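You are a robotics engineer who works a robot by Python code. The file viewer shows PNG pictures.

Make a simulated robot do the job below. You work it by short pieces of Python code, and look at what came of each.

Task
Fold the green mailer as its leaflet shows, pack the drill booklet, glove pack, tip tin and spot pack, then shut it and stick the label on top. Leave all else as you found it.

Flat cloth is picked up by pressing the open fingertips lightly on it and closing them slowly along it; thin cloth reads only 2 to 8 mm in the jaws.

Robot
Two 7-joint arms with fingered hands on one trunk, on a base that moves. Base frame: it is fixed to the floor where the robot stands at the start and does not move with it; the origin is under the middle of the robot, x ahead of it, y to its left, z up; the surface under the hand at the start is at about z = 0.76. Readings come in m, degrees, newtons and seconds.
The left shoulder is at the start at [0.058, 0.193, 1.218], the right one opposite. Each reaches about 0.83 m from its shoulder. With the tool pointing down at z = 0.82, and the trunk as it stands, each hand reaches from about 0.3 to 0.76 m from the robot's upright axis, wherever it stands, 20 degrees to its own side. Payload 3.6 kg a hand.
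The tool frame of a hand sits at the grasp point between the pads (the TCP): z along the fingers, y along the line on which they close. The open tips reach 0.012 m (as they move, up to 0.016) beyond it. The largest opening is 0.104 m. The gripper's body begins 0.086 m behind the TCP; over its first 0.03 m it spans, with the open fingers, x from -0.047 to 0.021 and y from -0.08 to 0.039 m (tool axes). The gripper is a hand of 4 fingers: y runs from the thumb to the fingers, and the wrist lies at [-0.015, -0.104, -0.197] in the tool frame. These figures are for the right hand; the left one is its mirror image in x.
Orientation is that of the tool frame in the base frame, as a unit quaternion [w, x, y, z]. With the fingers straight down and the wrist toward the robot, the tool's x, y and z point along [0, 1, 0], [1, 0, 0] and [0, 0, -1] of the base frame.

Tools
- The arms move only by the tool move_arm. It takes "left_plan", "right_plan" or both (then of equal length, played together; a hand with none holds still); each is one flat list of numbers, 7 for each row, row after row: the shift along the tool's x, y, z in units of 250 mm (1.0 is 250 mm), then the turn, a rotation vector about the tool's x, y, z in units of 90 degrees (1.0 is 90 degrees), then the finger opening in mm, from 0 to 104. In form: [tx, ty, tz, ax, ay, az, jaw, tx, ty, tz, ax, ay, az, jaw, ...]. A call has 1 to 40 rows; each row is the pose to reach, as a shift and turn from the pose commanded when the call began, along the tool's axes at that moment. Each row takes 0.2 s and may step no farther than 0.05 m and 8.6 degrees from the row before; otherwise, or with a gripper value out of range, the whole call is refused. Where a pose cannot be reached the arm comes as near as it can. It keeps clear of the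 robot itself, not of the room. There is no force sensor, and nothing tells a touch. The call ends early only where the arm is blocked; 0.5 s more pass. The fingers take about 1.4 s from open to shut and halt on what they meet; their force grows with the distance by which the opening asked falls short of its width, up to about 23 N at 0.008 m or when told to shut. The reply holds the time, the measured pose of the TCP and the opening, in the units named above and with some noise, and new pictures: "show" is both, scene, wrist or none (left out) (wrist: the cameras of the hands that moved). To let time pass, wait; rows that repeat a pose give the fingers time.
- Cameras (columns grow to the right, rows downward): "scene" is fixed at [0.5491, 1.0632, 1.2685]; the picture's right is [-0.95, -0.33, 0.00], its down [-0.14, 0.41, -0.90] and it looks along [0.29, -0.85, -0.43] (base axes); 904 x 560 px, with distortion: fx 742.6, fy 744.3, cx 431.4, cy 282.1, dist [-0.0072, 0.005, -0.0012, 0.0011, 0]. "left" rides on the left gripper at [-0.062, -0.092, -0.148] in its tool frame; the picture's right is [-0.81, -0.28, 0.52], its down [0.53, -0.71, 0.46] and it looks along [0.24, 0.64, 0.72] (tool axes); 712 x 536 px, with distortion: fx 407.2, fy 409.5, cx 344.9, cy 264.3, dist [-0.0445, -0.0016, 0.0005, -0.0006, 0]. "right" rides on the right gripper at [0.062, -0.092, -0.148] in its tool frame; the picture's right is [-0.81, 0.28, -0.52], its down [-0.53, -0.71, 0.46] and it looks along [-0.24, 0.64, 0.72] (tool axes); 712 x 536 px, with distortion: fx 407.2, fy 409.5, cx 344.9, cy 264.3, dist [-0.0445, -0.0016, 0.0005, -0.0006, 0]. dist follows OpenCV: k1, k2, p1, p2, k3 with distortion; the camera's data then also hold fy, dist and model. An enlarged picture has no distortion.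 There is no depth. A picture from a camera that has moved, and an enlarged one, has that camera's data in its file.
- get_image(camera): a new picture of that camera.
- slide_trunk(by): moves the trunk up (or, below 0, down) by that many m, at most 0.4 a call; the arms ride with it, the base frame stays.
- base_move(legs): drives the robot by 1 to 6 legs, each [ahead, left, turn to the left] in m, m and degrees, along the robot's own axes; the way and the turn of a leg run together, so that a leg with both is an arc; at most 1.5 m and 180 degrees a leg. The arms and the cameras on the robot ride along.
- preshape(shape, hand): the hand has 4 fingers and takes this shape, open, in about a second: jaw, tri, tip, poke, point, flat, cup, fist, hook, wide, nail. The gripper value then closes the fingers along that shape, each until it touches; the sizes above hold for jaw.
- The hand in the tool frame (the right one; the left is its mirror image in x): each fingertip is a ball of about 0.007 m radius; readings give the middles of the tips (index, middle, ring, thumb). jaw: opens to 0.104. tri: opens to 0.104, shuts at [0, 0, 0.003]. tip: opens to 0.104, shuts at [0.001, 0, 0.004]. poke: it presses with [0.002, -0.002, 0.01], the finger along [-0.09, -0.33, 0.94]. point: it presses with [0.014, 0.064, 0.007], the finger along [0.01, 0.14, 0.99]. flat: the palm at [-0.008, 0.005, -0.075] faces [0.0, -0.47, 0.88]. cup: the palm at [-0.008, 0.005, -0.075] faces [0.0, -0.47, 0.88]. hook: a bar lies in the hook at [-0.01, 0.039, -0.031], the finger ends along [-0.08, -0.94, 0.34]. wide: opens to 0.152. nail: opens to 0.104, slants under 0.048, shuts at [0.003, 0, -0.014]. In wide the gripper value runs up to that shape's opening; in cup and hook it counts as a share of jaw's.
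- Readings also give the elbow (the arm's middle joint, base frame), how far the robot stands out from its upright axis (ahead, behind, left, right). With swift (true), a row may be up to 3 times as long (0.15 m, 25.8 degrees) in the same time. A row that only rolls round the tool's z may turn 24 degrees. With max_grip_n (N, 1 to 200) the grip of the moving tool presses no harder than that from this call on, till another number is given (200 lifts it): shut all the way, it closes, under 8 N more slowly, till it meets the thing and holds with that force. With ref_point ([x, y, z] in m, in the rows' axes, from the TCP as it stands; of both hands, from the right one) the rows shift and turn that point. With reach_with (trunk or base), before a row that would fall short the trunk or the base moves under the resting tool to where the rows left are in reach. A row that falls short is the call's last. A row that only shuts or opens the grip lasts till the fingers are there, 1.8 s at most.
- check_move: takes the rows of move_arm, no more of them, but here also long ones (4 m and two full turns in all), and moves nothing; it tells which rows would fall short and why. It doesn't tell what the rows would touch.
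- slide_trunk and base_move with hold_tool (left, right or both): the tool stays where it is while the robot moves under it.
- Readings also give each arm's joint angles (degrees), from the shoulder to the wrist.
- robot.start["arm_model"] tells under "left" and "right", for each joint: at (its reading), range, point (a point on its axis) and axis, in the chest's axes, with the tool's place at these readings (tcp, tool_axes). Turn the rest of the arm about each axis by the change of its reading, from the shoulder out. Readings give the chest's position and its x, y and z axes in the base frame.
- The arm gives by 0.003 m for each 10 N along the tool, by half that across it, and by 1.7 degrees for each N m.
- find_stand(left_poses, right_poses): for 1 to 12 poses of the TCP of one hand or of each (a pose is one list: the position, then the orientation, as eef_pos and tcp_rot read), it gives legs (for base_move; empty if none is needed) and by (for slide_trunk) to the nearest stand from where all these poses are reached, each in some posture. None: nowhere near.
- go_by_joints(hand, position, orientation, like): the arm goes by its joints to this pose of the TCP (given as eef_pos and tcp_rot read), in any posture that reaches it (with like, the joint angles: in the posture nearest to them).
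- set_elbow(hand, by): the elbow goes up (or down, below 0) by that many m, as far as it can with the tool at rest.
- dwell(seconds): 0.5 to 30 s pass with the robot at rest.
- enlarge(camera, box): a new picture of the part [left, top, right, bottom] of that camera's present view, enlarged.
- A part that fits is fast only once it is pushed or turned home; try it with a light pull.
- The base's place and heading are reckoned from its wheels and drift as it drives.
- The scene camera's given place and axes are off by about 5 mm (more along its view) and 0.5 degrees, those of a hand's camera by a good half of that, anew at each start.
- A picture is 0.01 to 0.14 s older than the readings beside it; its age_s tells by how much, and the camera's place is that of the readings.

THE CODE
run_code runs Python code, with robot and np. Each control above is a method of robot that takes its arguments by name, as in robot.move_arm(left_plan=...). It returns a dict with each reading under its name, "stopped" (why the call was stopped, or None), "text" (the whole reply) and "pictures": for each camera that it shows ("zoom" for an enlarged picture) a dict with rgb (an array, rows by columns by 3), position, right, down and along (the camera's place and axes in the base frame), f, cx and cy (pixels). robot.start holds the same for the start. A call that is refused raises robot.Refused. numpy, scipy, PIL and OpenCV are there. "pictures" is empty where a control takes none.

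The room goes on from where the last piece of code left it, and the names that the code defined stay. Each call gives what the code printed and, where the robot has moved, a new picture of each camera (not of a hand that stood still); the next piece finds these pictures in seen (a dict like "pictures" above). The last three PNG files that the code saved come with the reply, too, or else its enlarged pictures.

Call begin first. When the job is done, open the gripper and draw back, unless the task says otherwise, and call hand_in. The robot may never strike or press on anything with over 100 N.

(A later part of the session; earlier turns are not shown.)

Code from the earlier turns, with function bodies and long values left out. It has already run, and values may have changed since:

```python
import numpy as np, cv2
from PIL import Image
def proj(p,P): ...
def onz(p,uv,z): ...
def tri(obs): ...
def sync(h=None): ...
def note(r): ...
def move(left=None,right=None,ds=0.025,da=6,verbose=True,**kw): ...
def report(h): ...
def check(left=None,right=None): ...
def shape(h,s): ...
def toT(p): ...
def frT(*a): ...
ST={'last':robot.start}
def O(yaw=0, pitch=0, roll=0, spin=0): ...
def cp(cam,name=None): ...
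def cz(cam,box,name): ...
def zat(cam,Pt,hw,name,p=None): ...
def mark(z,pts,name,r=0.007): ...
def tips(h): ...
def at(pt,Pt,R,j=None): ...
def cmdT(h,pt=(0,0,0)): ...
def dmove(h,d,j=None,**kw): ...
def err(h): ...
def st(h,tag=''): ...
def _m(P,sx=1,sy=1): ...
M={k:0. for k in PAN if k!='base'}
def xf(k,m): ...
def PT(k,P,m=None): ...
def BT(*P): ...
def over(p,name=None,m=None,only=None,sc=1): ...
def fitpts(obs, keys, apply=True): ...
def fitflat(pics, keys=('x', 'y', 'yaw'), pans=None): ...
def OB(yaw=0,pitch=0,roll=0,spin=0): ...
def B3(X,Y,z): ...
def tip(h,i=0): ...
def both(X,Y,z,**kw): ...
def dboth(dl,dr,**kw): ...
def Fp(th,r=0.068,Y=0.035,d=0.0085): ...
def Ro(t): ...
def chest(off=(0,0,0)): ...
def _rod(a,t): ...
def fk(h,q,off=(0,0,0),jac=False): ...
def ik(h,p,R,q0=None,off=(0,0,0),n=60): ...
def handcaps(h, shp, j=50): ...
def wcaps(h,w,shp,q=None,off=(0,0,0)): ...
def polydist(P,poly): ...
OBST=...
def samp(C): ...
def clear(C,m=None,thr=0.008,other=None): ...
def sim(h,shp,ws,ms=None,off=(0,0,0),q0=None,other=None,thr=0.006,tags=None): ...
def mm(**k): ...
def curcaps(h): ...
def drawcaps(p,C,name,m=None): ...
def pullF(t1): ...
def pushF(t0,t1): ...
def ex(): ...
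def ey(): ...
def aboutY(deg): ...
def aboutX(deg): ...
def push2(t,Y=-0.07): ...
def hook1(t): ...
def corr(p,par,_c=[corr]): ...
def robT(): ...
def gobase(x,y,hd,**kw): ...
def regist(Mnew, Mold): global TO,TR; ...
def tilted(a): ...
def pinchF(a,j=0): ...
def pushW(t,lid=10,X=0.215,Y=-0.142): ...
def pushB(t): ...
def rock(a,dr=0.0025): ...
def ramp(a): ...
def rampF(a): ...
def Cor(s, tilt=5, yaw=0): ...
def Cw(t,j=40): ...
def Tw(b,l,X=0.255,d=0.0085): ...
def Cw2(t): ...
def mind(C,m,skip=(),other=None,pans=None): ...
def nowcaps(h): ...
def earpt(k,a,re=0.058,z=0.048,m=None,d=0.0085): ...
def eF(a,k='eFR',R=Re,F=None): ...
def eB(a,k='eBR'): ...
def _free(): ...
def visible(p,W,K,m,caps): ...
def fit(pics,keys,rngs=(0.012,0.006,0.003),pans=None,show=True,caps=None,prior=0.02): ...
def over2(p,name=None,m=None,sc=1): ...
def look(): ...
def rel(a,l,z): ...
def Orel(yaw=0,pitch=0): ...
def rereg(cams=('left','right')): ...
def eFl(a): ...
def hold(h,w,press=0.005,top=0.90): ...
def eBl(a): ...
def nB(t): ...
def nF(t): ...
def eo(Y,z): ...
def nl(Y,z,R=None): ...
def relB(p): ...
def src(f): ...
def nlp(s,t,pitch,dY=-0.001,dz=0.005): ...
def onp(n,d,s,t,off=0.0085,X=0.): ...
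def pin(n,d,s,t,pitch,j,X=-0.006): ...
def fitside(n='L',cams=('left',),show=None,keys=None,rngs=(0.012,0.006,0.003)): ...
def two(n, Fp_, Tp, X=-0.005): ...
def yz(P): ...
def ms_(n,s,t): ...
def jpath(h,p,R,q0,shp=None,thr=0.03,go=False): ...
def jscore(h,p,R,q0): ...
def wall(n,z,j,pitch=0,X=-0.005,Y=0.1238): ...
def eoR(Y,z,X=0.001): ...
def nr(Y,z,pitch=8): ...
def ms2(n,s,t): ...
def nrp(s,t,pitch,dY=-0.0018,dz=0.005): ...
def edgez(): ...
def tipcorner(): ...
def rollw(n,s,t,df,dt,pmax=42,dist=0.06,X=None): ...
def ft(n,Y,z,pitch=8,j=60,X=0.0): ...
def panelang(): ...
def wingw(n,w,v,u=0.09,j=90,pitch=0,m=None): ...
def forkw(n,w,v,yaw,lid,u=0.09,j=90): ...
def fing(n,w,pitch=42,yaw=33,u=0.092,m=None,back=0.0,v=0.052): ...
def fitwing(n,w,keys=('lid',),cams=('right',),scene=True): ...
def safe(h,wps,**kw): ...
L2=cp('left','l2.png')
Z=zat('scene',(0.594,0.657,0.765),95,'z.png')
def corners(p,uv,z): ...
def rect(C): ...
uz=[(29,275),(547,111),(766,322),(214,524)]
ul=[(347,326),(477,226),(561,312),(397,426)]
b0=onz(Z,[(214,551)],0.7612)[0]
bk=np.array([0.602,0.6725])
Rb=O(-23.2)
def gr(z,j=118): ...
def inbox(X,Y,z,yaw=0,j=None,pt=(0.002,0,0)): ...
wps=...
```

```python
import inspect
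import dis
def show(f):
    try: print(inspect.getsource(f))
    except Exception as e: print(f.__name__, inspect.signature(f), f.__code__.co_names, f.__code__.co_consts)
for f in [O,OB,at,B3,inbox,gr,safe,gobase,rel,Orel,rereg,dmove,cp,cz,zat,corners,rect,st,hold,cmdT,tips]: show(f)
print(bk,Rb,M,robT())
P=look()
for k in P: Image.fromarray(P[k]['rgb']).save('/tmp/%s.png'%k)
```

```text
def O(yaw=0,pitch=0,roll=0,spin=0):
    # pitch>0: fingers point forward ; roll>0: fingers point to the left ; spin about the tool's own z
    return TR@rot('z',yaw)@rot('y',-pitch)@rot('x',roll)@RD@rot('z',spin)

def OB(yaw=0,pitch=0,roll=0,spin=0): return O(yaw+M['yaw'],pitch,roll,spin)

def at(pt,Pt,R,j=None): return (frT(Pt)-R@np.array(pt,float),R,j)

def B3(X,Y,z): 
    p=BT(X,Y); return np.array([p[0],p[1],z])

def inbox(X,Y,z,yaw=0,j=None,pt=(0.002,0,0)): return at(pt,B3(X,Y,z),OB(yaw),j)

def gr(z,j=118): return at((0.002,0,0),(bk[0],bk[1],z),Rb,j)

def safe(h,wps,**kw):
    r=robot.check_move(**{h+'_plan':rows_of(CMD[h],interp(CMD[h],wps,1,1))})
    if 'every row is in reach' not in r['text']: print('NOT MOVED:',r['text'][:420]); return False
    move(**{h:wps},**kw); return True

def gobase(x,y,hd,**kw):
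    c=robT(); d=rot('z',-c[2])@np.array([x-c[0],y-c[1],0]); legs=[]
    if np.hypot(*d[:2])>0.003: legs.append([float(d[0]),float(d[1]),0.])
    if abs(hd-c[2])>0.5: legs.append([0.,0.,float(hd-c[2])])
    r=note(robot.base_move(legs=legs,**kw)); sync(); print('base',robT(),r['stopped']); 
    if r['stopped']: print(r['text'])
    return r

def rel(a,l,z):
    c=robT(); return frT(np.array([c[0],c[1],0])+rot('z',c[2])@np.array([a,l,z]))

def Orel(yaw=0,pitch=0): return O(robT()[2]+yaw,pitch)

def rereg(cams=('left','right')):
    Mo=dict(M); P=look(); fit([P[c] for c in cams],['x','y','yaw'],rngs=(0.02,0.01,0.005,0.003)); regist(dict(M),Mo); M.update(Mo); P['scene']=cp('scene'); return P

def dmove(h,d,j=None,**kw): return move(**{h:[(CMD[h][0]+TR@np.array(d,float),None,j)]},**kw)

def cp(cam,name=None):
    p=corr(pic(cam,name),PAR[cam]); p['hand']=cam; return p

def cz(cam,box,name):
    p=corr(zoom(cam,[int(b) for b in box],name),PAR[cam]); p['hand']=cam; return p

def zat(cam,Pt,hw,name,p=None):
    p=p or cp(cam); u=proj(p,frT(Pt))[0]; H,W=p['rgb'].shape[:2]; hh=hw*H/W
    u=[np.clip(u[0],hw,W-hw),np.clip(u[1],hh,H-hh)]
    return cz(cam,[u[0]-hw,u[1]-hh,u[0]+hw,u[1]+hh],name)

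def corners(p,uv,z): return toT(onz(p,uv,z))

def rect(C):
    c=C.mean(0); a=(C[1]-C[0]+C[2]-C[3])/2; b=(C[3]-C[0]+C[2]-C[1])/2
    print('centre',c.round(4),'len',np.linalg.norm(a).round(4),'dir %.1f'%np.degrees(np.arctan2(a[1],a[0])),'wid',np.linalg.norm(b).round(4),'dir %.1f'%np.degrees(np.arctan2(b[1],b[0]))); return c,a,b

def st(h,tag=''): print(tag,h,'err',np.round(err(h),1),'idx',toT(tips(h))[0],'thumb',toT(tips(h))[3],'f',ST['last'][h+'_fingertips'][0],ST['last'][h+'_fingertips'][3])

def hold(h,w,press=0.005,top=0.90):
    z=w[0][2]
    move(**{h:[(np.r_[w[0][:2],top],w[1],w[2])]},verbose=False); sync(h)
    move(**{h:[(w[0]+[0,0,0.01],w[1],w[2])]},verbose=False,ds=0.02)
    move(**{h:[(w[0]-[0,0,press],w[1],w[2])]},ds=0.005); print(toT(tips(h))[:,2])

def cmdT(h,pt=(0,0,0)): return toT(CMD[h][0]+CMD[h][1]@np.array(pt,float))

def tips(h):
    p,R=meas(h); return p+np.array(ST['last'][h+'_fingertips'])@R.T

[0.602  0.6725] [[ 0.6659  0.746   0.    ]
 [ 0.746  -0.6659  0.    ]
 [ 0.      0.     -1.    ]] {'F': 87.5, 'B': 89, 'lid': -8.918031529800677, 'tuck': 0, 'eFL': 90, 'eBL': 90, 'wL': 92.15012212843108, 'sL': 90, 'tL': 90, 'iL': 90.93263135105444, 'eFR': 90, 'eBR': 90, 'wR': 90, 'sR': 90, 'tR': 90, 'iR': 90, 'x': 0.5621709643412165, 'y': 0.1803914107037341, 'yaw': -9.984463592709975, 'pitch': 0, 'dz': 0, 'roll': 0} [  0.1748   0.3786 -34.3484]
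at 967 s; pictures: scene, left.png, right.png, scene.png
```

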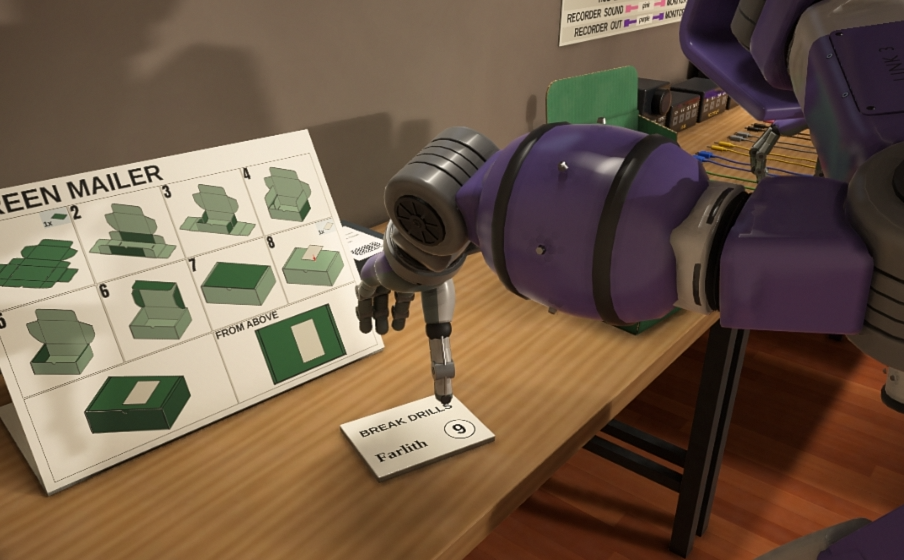

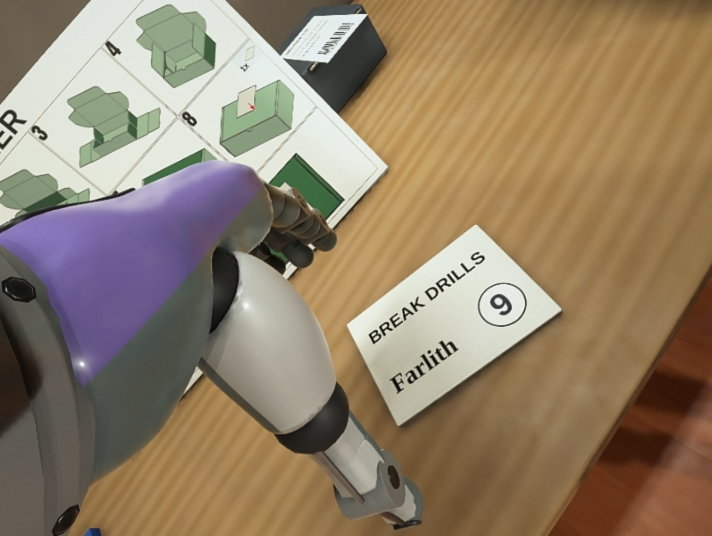

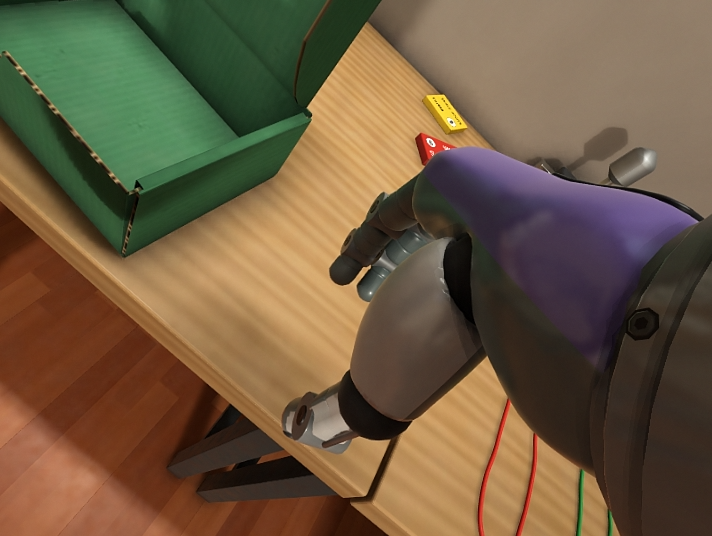

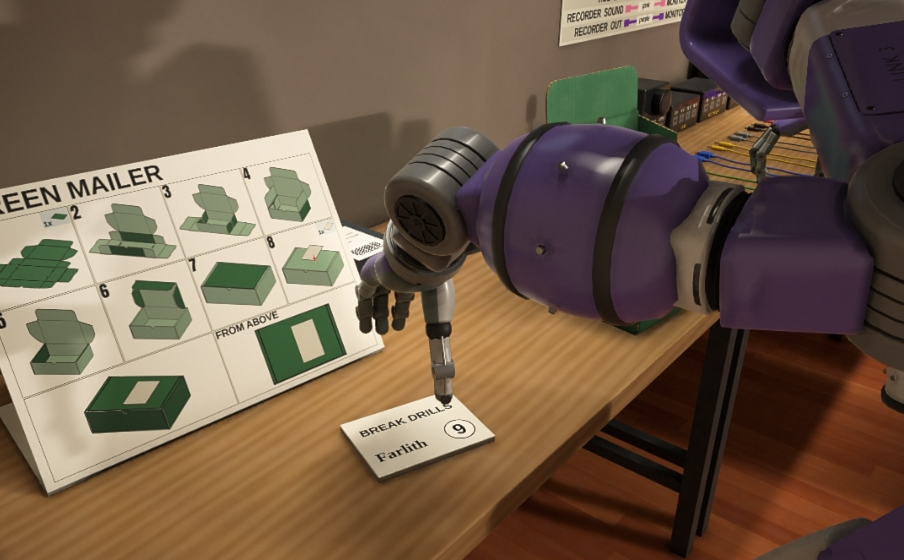

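```python
C=corners(P['left'],[(347,324),(477,225),(562,311),(398,424)],0.7682); rect(C)
C=corners(P['scene'],[(340,426),(461,395),(494,437),(378,476)],0.7682); rect(C)
OBST.pop('book',None)
safe('left',[gr(0.86),gr(0.80)])
st('left')
P=look()
zat('scene',(0.602,0.6725,0.78),130,'/tmp/t.png')
print(ST['last']['left_fingertips'])
```

```text
centre [0.6012 0.6706 0.7682] len 0.1372 dir -113.8 wid 0.0978 dir 156.8
centre [0.5945 0.6743 0.7682] len 0.1425 dir -116.6 wid 0.0905 dir 154.1
left T [0.5999 0.6725 0.799 ] err mm [-1.3  1.9 -1. ] ang 0.2 open 0.1155 J [-35.8, 24.2, 48.8, 117.7, 64.1, -45.7, -19.0]
 left err [-1.3  1.9 -1. ] idx [0.6572 0.6416 0.8   ] thumb [0.5383 0.6982 0.8019] f [-0.006, 0.0648, -0.0012] [-0.0005, -0.0668, -0.0027]
[[-0.006, 0.0648, -0.0012], [0.011, 0.0657, 0.0004], [0.027, 0.0672, -0.004], [-0.0005, -0.0668, -0.0027]]
at 969 s; pictures: scene, left, t.png
```

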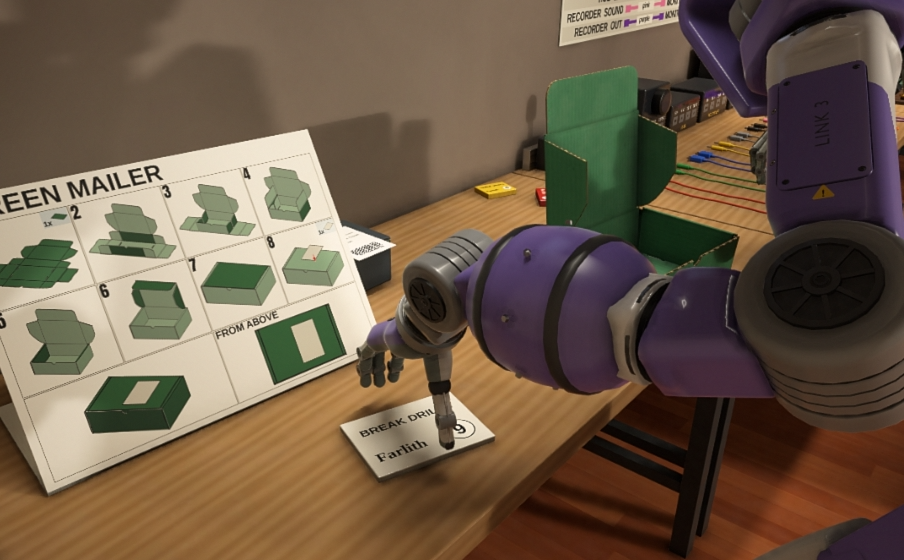

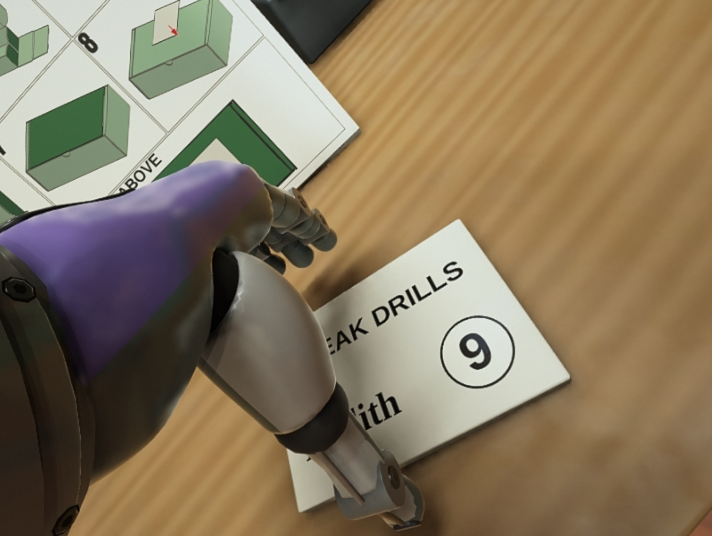

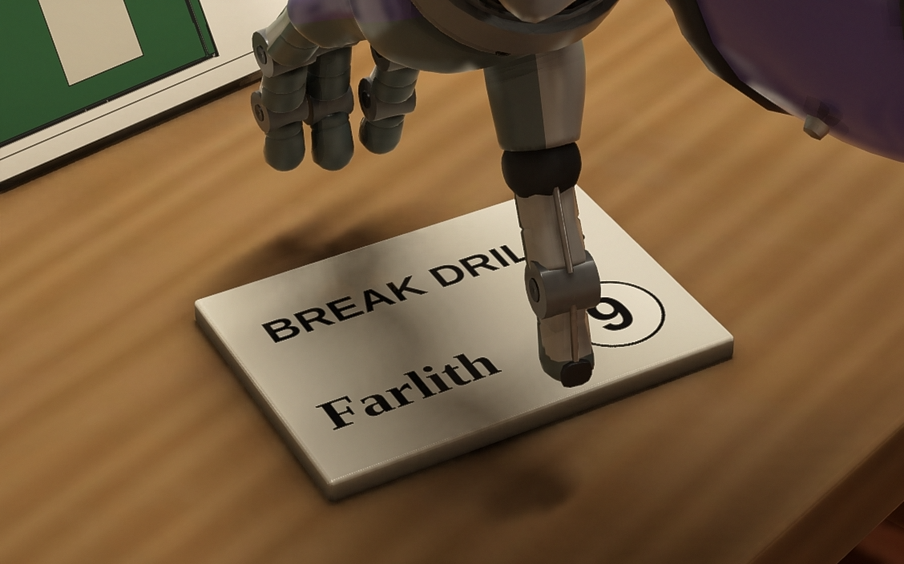

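```python
bk=np.array([0.6012,0.6706]); Rb=O(-23.3,1.0)
move(left=[gr(0.785,112)],verbose=False)
move(left=[gr(0.7715,112)],ds=0.006); st('left'); print(toT(tips('left')))
zat('scene',(0.602,0.6725,0.78),110,'/tmp/t.png')
```

```text
left T [0.5983 0.6696 0.7702] err mm [-2.1  0.9 -1.3] ang 0.6 open 0.1107 J [-33.4, 23.3, 44.7, 113.7, 62.9, -42.0, -22.1]
 left err [-2.1  0.9 -1.3] idx [0.653  0.6399 0.7698] thumb [0.5397 0.6959 0.7695] f [-0.0058, 0.062, 0.0009] [0.0011, -0.0642, 0.0002]
[[0.653  0.6399 0.7698]
 [0.6603 0.6549 0.7685]
 [0.6682 0.6706 0.7734]
 [0.5397 0.6959 0.7695]]
at 971 s; pictures: scene, left, t.png
```

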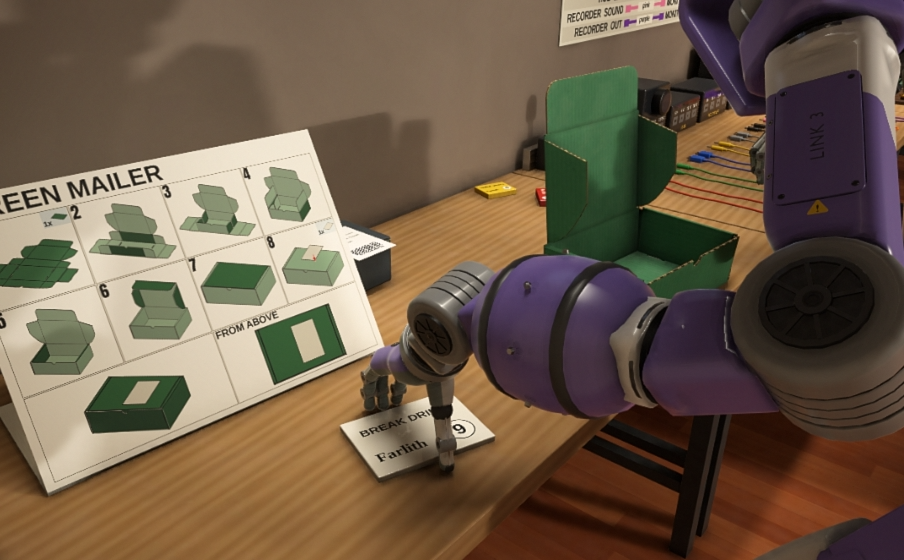

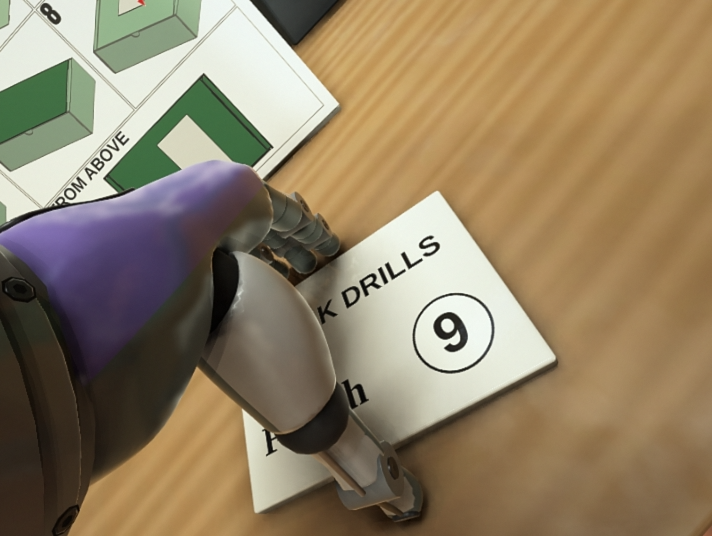

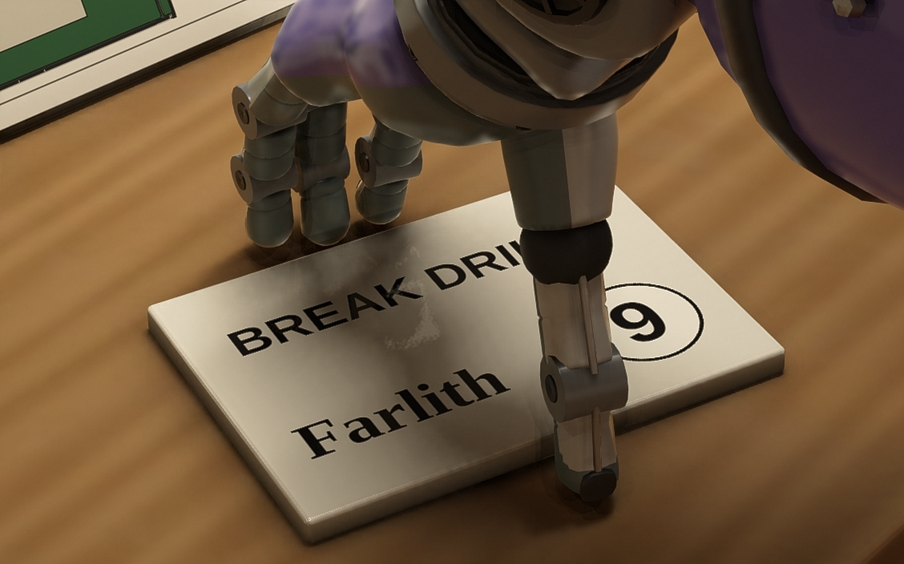

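```python
move(left=[gr(0.7712,104)],verbose=False); print(toT(tips('left')))
move(left=[gr(0.7712,88)],max_grip_n=12); print(toT(tips('left')))
move(left=[gr(0.785,88)],ds=0.005); print(toT(tips('left')))
zat('scene',(0.602,0.6725,0.78),110,'/tmp/t.png')
```

```text
[[0.6503 0.641  0.7676]
 [0.6567 0.6559 0.7668]
 [0.6634 0.671  0.7706]
 [0.5461 0.6925 0.7677]]
left T [0.5994 0.6701 0.7722] err mm [-1.   1.3  1. ] ang 0.6 open 0.0957 J [-33.5, 23.3, 44.8, 113.9, 62.8, -42.2, -21.8]
[[0.6462 0.6432 0.7688]
 [0.6532 0.6587 0.7678]
 [0.6586 0.6745 0.7732]
 [0.548  0.6932 0.7683]]
left T [0.6    0.67   0.7843] err mm [-0.4  1.3 -0.7] ang 0.6 open 0.0957 J [-34.6, 23.6, 46.5, 115.8, 63.2, -43.4, -20.6]
[[0.6469 0.6431 0.7809]
 [0.6546 0.6586 0.7814]
 [0.6588 0.6742 0.7851]
 [0.5486 0.6931 0.7805]]
at 974 s; pictures: scene, left, t.png
```

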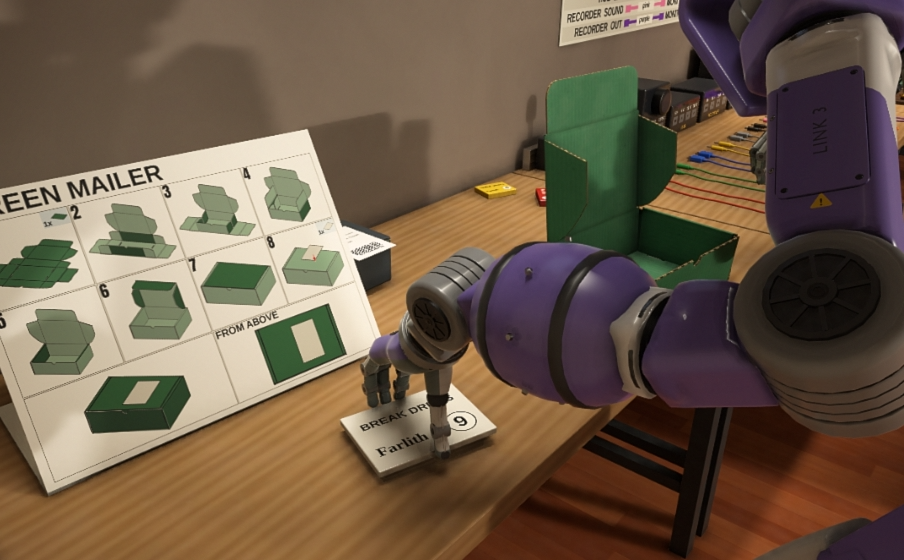

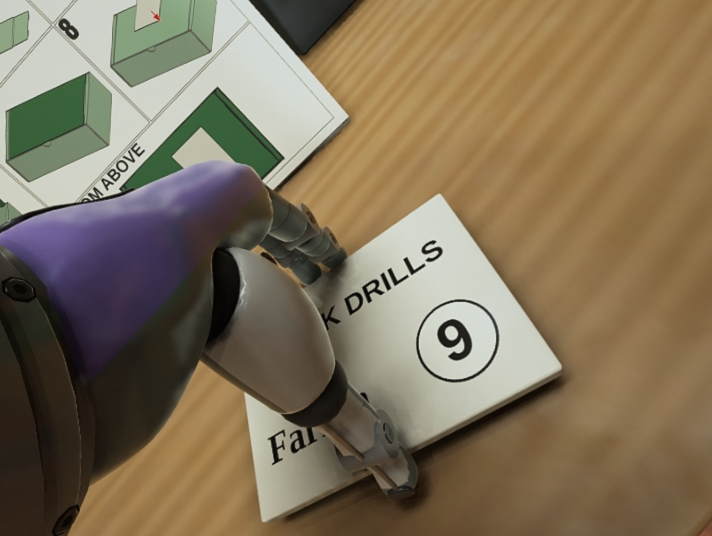

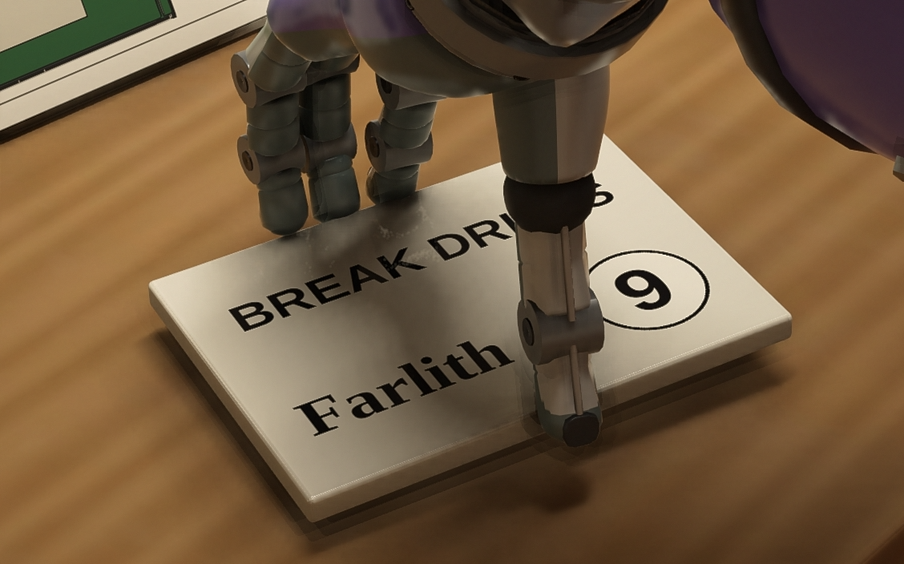

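```python
move(left=[gr(0.795,88)],ds=0.005)
a=zat('scene',(0.602,0.6725,0.78),110,'/tmp/t.png')
note(robot.dwell(seconds=6)); print(ST['last']['left_opening'],ST['last']['left_fingertips'])
b=zat('scene',(0.602,0.6725,0.78),110,'/tmp/t2.png')
```

```text
left T [0.5993 0.6694 0.7947] err mm [-1.1  0.7 -0.3] ang 0.6 open 0.0957 J [-35.5, 23.7, 47.8, 117.5, 63.4, -44.3, -19.4]
0.0897 [[-0.0057, 0.0511, 0.0049], [0.011, 0.0513, 0.004], [0.0287, 0.0517, 0.0005], [0.0004, -0.0525, 0.0026]]
at 981 s; pictures: scene, left, t.png, t2.png
```

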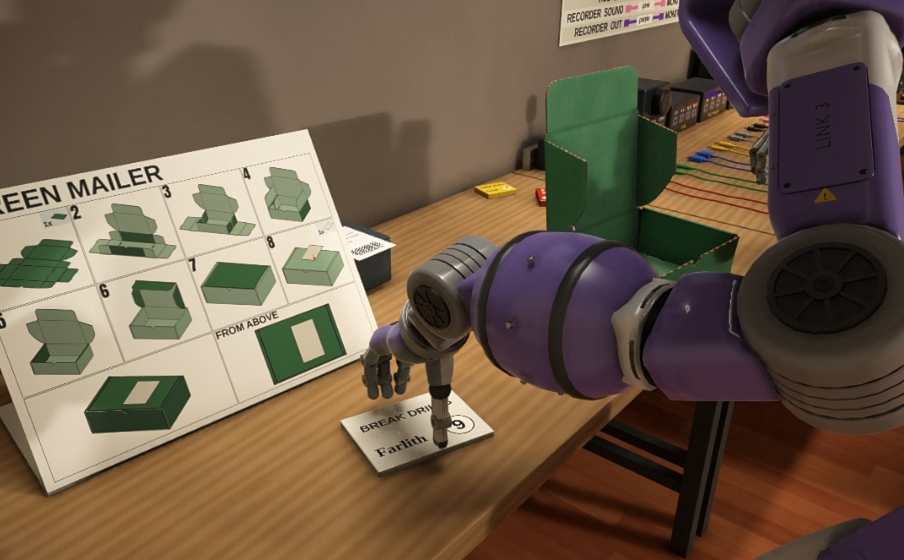

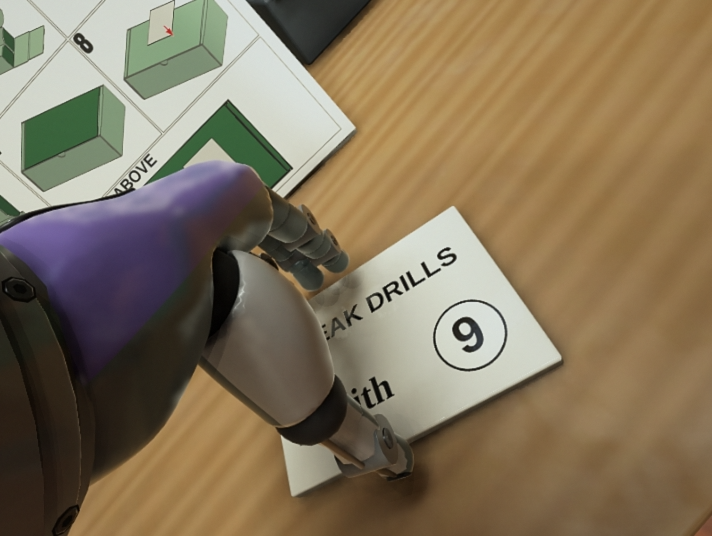

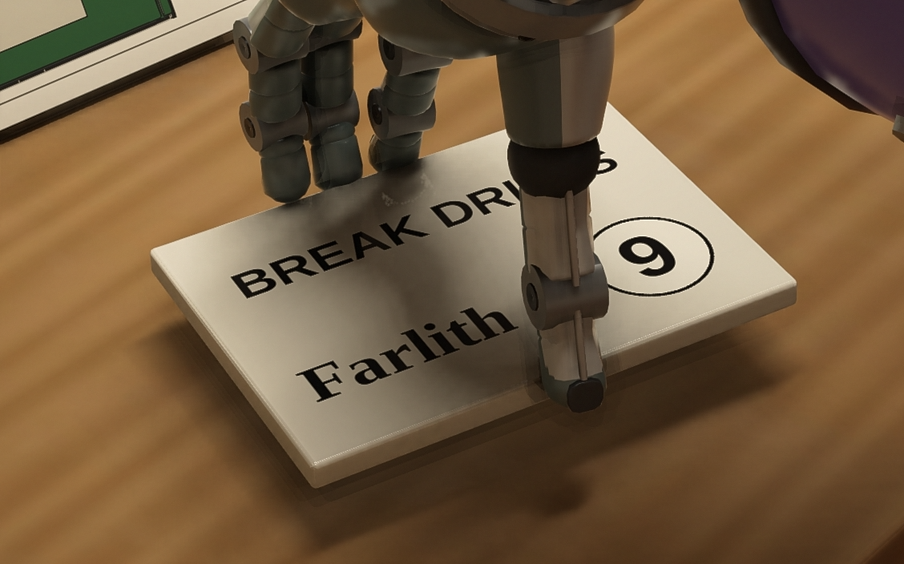

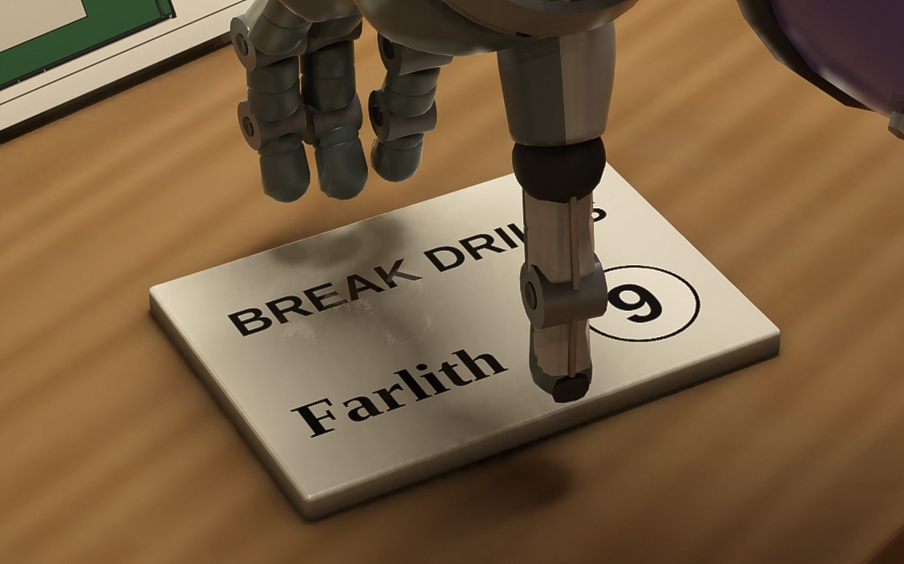

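```python
move(left=[gr(0.84,100)],verbose=False)
shape('left','tri')
move(left=[at((0,0,0),(bk[0]-0.02,bk[1]+0.04,0.86),Rb,104)])
p=cp('left','/tmp/l.png')
z=zat('left',(bk[0],bk[1],0.768),150,'/tmp/t.png')
```

```text
left tri 0.0968 [[-0.0085, 0.0583, 0.0039], [0.0083, 0.0581, 0.0043], [0.0249, -0.0075, -0.0512], [0.0002, -0.0587, 0.0029]] None
left T [0.5813 0.7111 0.8606] err mm [0.1 0.5 0.6] ang 0.5 open 0.0991 J [-44.3, 22.0, 61.7, 120.8, 77.9, -49.5, -25.9]
at 984 s; pictures: scene, left, l.png, t.png
```

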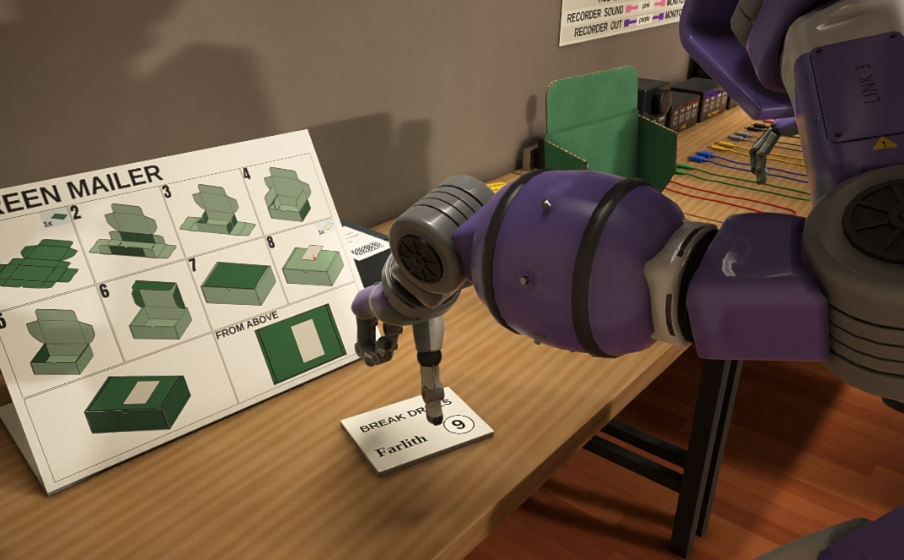

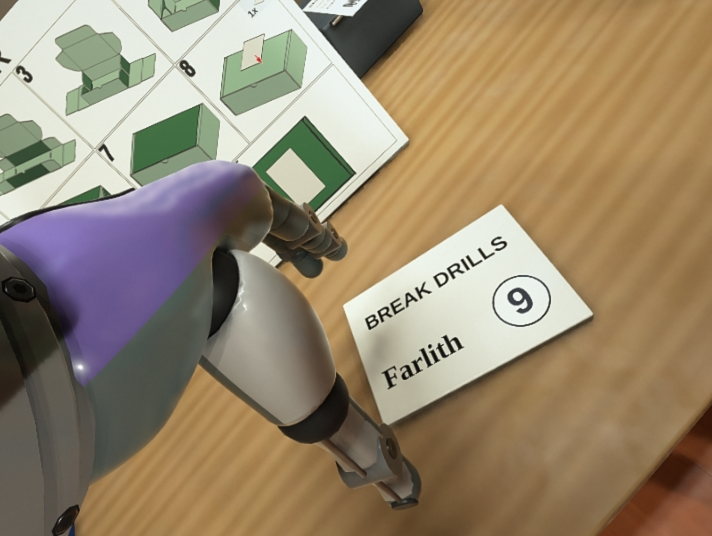

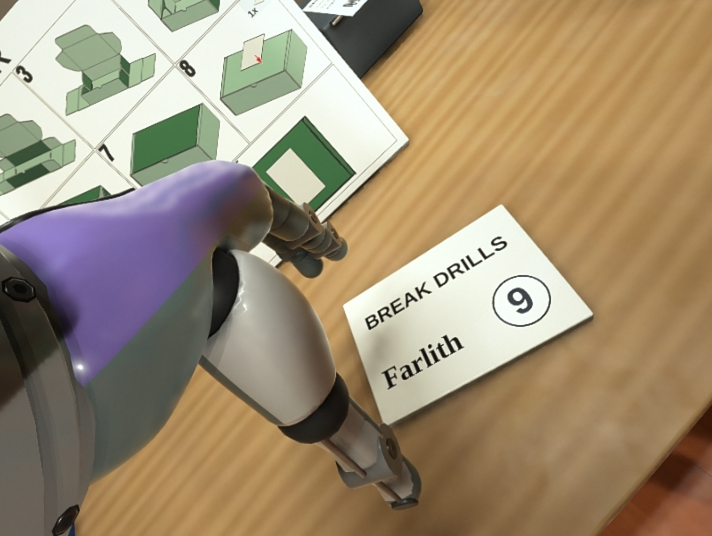

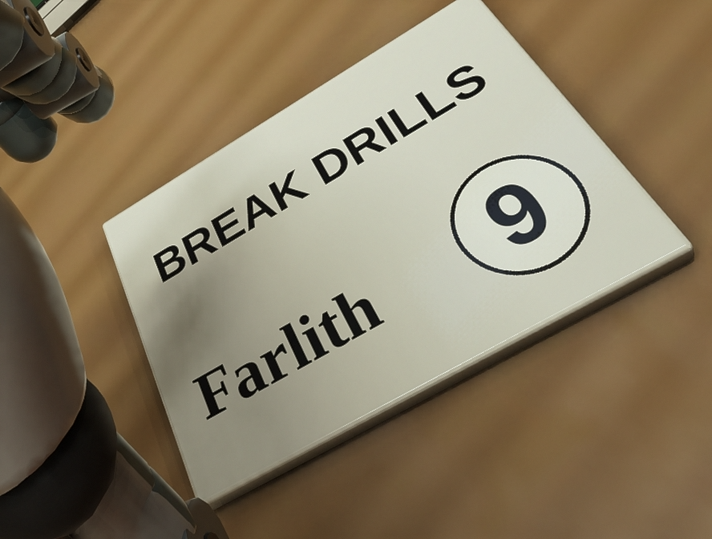

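```python
C=corners(p,[(343.5,306),(502,204.5),(593,316.5),(387,423.5)],0.7682); c,a,b=rect(C)
# thickness from the zoom: top and bottom of the right corner
t0=corners(z,[(692,247)],0.7682)[0]
for th in (0.006,0.007,0.008,0.009): print(th,proj(z,frT(t0-[0,0,th])))
print(ST['last']['left_fingertips'])
bk=c[:2]; Rb=O(np.degrees(np.arctan2(-b[1],-b[0])),0.4)
def gr(z,j=104): return at((0.0,0,0),(bk[0],bk[1],z),Rb,j)
move(left=[gr(0.81),gr(0.783)],verbose=False)
note(robot.dwell(seconds=0.5));report('left')
T=toT(tips('left')); u=-b/np.linalg.norm(b); print('along',((T-c)@u).round(4),T)
zat('scene',(0.602,0.6725,0.78),110,'/tmp/t.png')
```

```text
centre [0.6085 0.6635 0.7682] len 0.1371 dir -113.5 wid 0.0984 dir 157.0
0.006 [[694.1164 256.6123]]
0.007 [[694.4418 258.1807]]
0.008 [[694.7653 259.7393]]
0.009 [[695.0867 261.288 ]]
[[-0.0085, 0.0583, 0.0039], [0.0083, 0.0581, 0.0043], [0.0247, -0.0067, -0.0554], [0.0003, -0.0599, 0.0024]]
left T [0.6079 0.6645 0.7828] err mm [-0.7  1.  -0.2] ang 0.6 open 0.0991 J [-32.8, 24.6, 45.5, 115.5, 60.7, -44.5, -17.8]
along [ 0.0573  0.0571 -0.0078 -0.0609] [[0.6584 0.6342 0.7789]
 [0.6647 0.6498 0.7785]
 [0.6111 0.6897 0.8383]
 [0.5527 0.6879 0.7804]]
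at 986 s; pictures: scene, left, t.png
```

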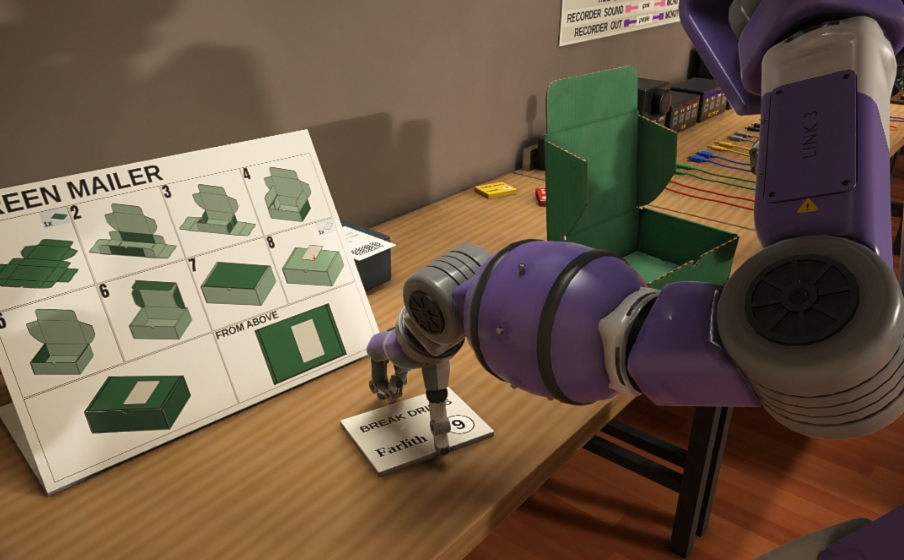

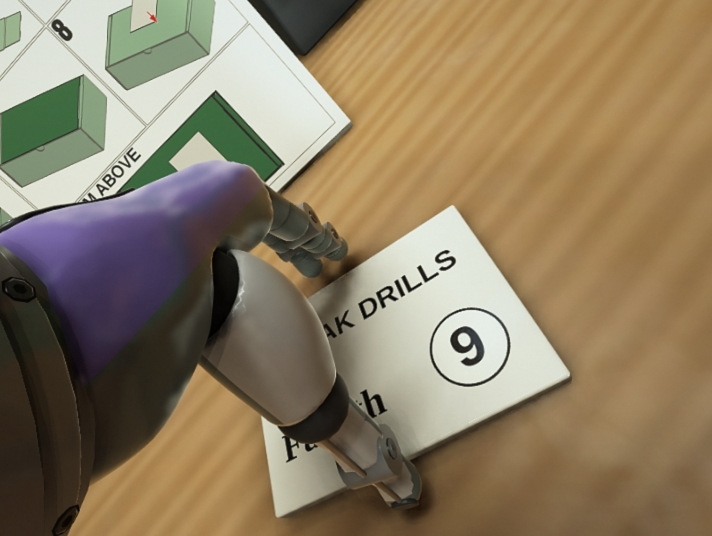

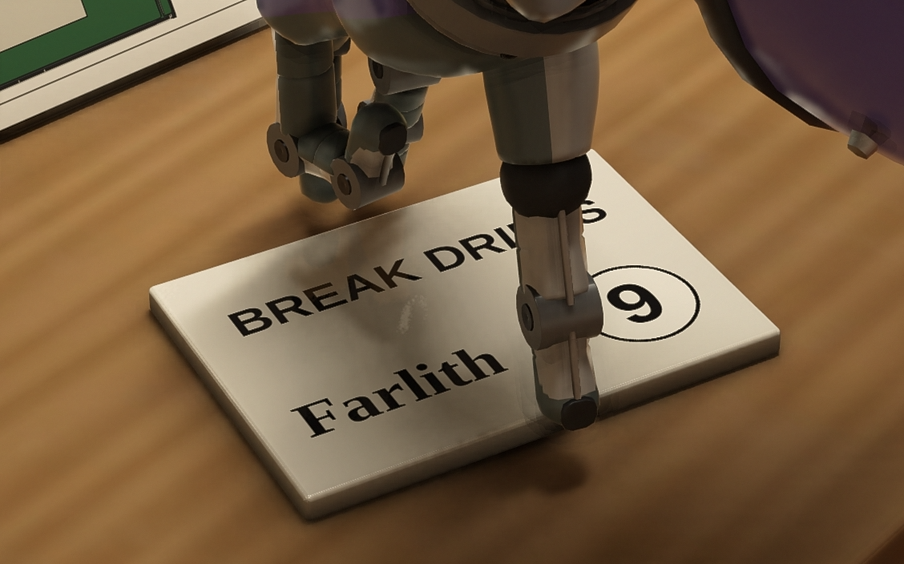

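```python
bk=bk+u[:2]*0.0015; Rb=O(-23.0,1.2)
move(left=[gr(0.778)],ds=0.005,verbose=False)
move(left=[gr(0.7690)],ds=0.003); T=toT(tips('left')); print('along',((T-c)@u).round(4),T[:,2])
move(left=[gr(0.7690,88)],max_grip_n=10); T=toT(tips('left')); print('along',((T-c)@u).round(4),T[:,2])
move(left=[gr(0.778,88)],ds=0.004); T=toT(tips('left')); print('along',((T-c)@u).round(4),T[:,2])
za=zat('scene',(0.602,0.6725,0.78),110,'/tmp/t.png')
note(robot.dwell(seconds=12)); print(ST['last']['left_opening'],ST['last']['left_fingertips'])
zb=zat('scene',(0.602,0.6725,0.78),110,'/tmp/t2.png')
```

```text
left T [0.6105 0.6639 0.7714] err mm [0.6 1.  2.4] ang 0.3 open 0.1039 J [-31.7, 24.1, 43.8, 113.2, 61.2, -42.0, -20.0]
along [ 0.06    0.0598 -0.0062 -0.0582] [0.7686 0.7682 0.8267 0.7679]
left T [0.6109 0.6637 0.7716] err mm [1.  0.8 2.6] ang 0.3 open 0.0963 J [-31.7, 24.1, 43.8, 113.2, 61.3, -42.0, -20.1]
along [ 0.0568  0.0583 -0.0057 -0.0559] [0.7688 0.769  0.8269 0.7686]
left T [0.6099 0.6639 0.7763] err mm [-0.   1.  -1.7] ang 0.5 open 0.0973 J [-32.3, 24.4, 44.7, 114.4, 61.2, -43.2, -18.9]
along [ 0.0558  0.0556 -0.0059 -0.0545] [0.7732 0.7731 0.8409 0.7724]
0.0955 [[-0.0091, 0.0543, 0.0042], [0.0088, 0.0542, 0.0042], [0.0257, -0.0043, -0.0657], [-0.0006, -0.0572, 0.0018]]
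at 1002 s; pictures: scene, left, t.png, t2.png
```

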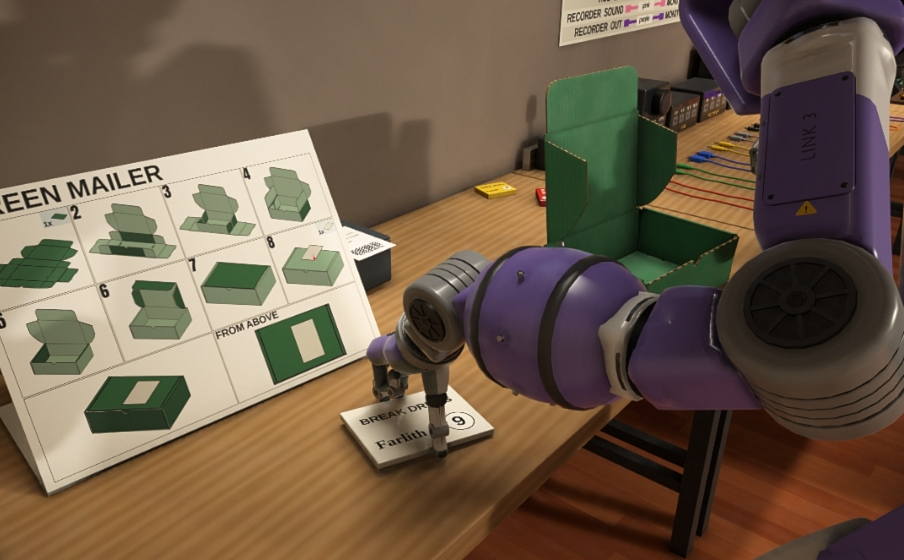

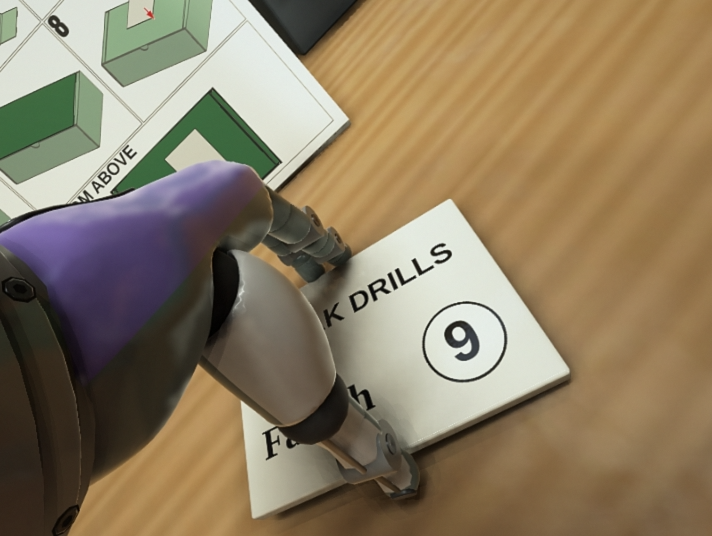

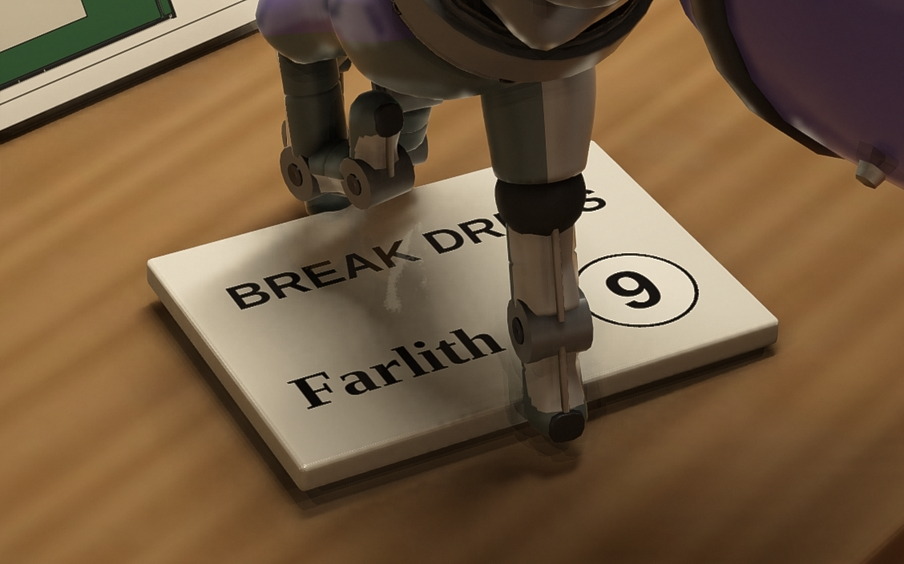

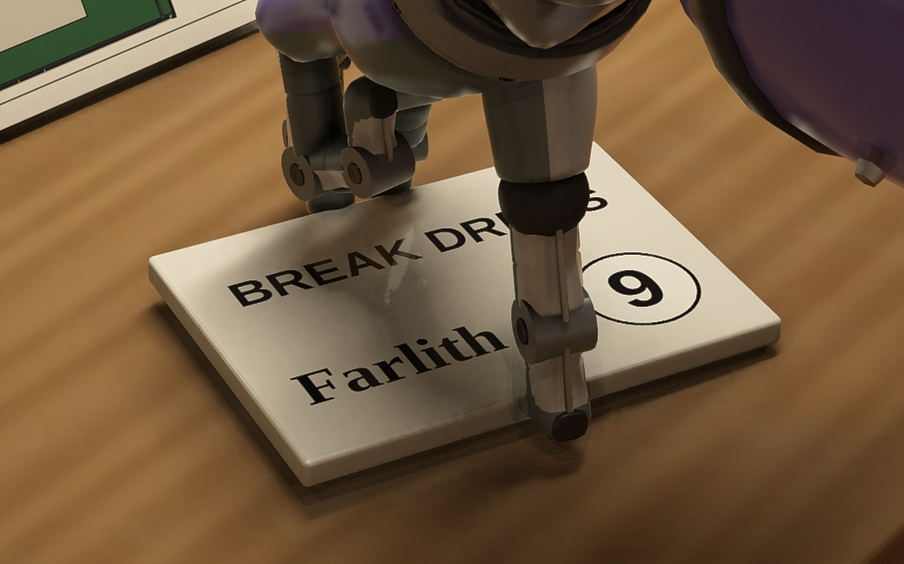

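```python
move(left=[gr(0.787,88)],ds=0.004)
za=zat('scene',(0.602,0.6725,0.78),110,'/tmp/t.png')
note(robot.dwell(seconds=12)); print(ST['last']['left_opening'],ST['last']['left_fingertips'])
zb=zat('scene',(0.602,0.6725,0.78),110,'/tmp/t2.png')
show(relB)
print(robT())
```

```text
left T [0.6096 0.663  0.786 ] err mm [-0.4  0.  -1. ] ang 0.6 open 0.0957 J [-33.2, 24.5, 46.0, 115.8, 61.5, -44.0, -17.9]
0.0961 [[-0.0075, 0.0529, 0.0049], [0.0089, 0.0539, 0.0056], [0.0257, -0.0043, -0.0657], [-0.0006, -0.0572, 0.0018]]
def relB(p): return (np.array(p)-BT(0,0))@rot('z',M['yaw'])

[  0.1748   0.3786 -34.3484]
at 1015 s; pictures: scene, left, t.png, t2.png
```

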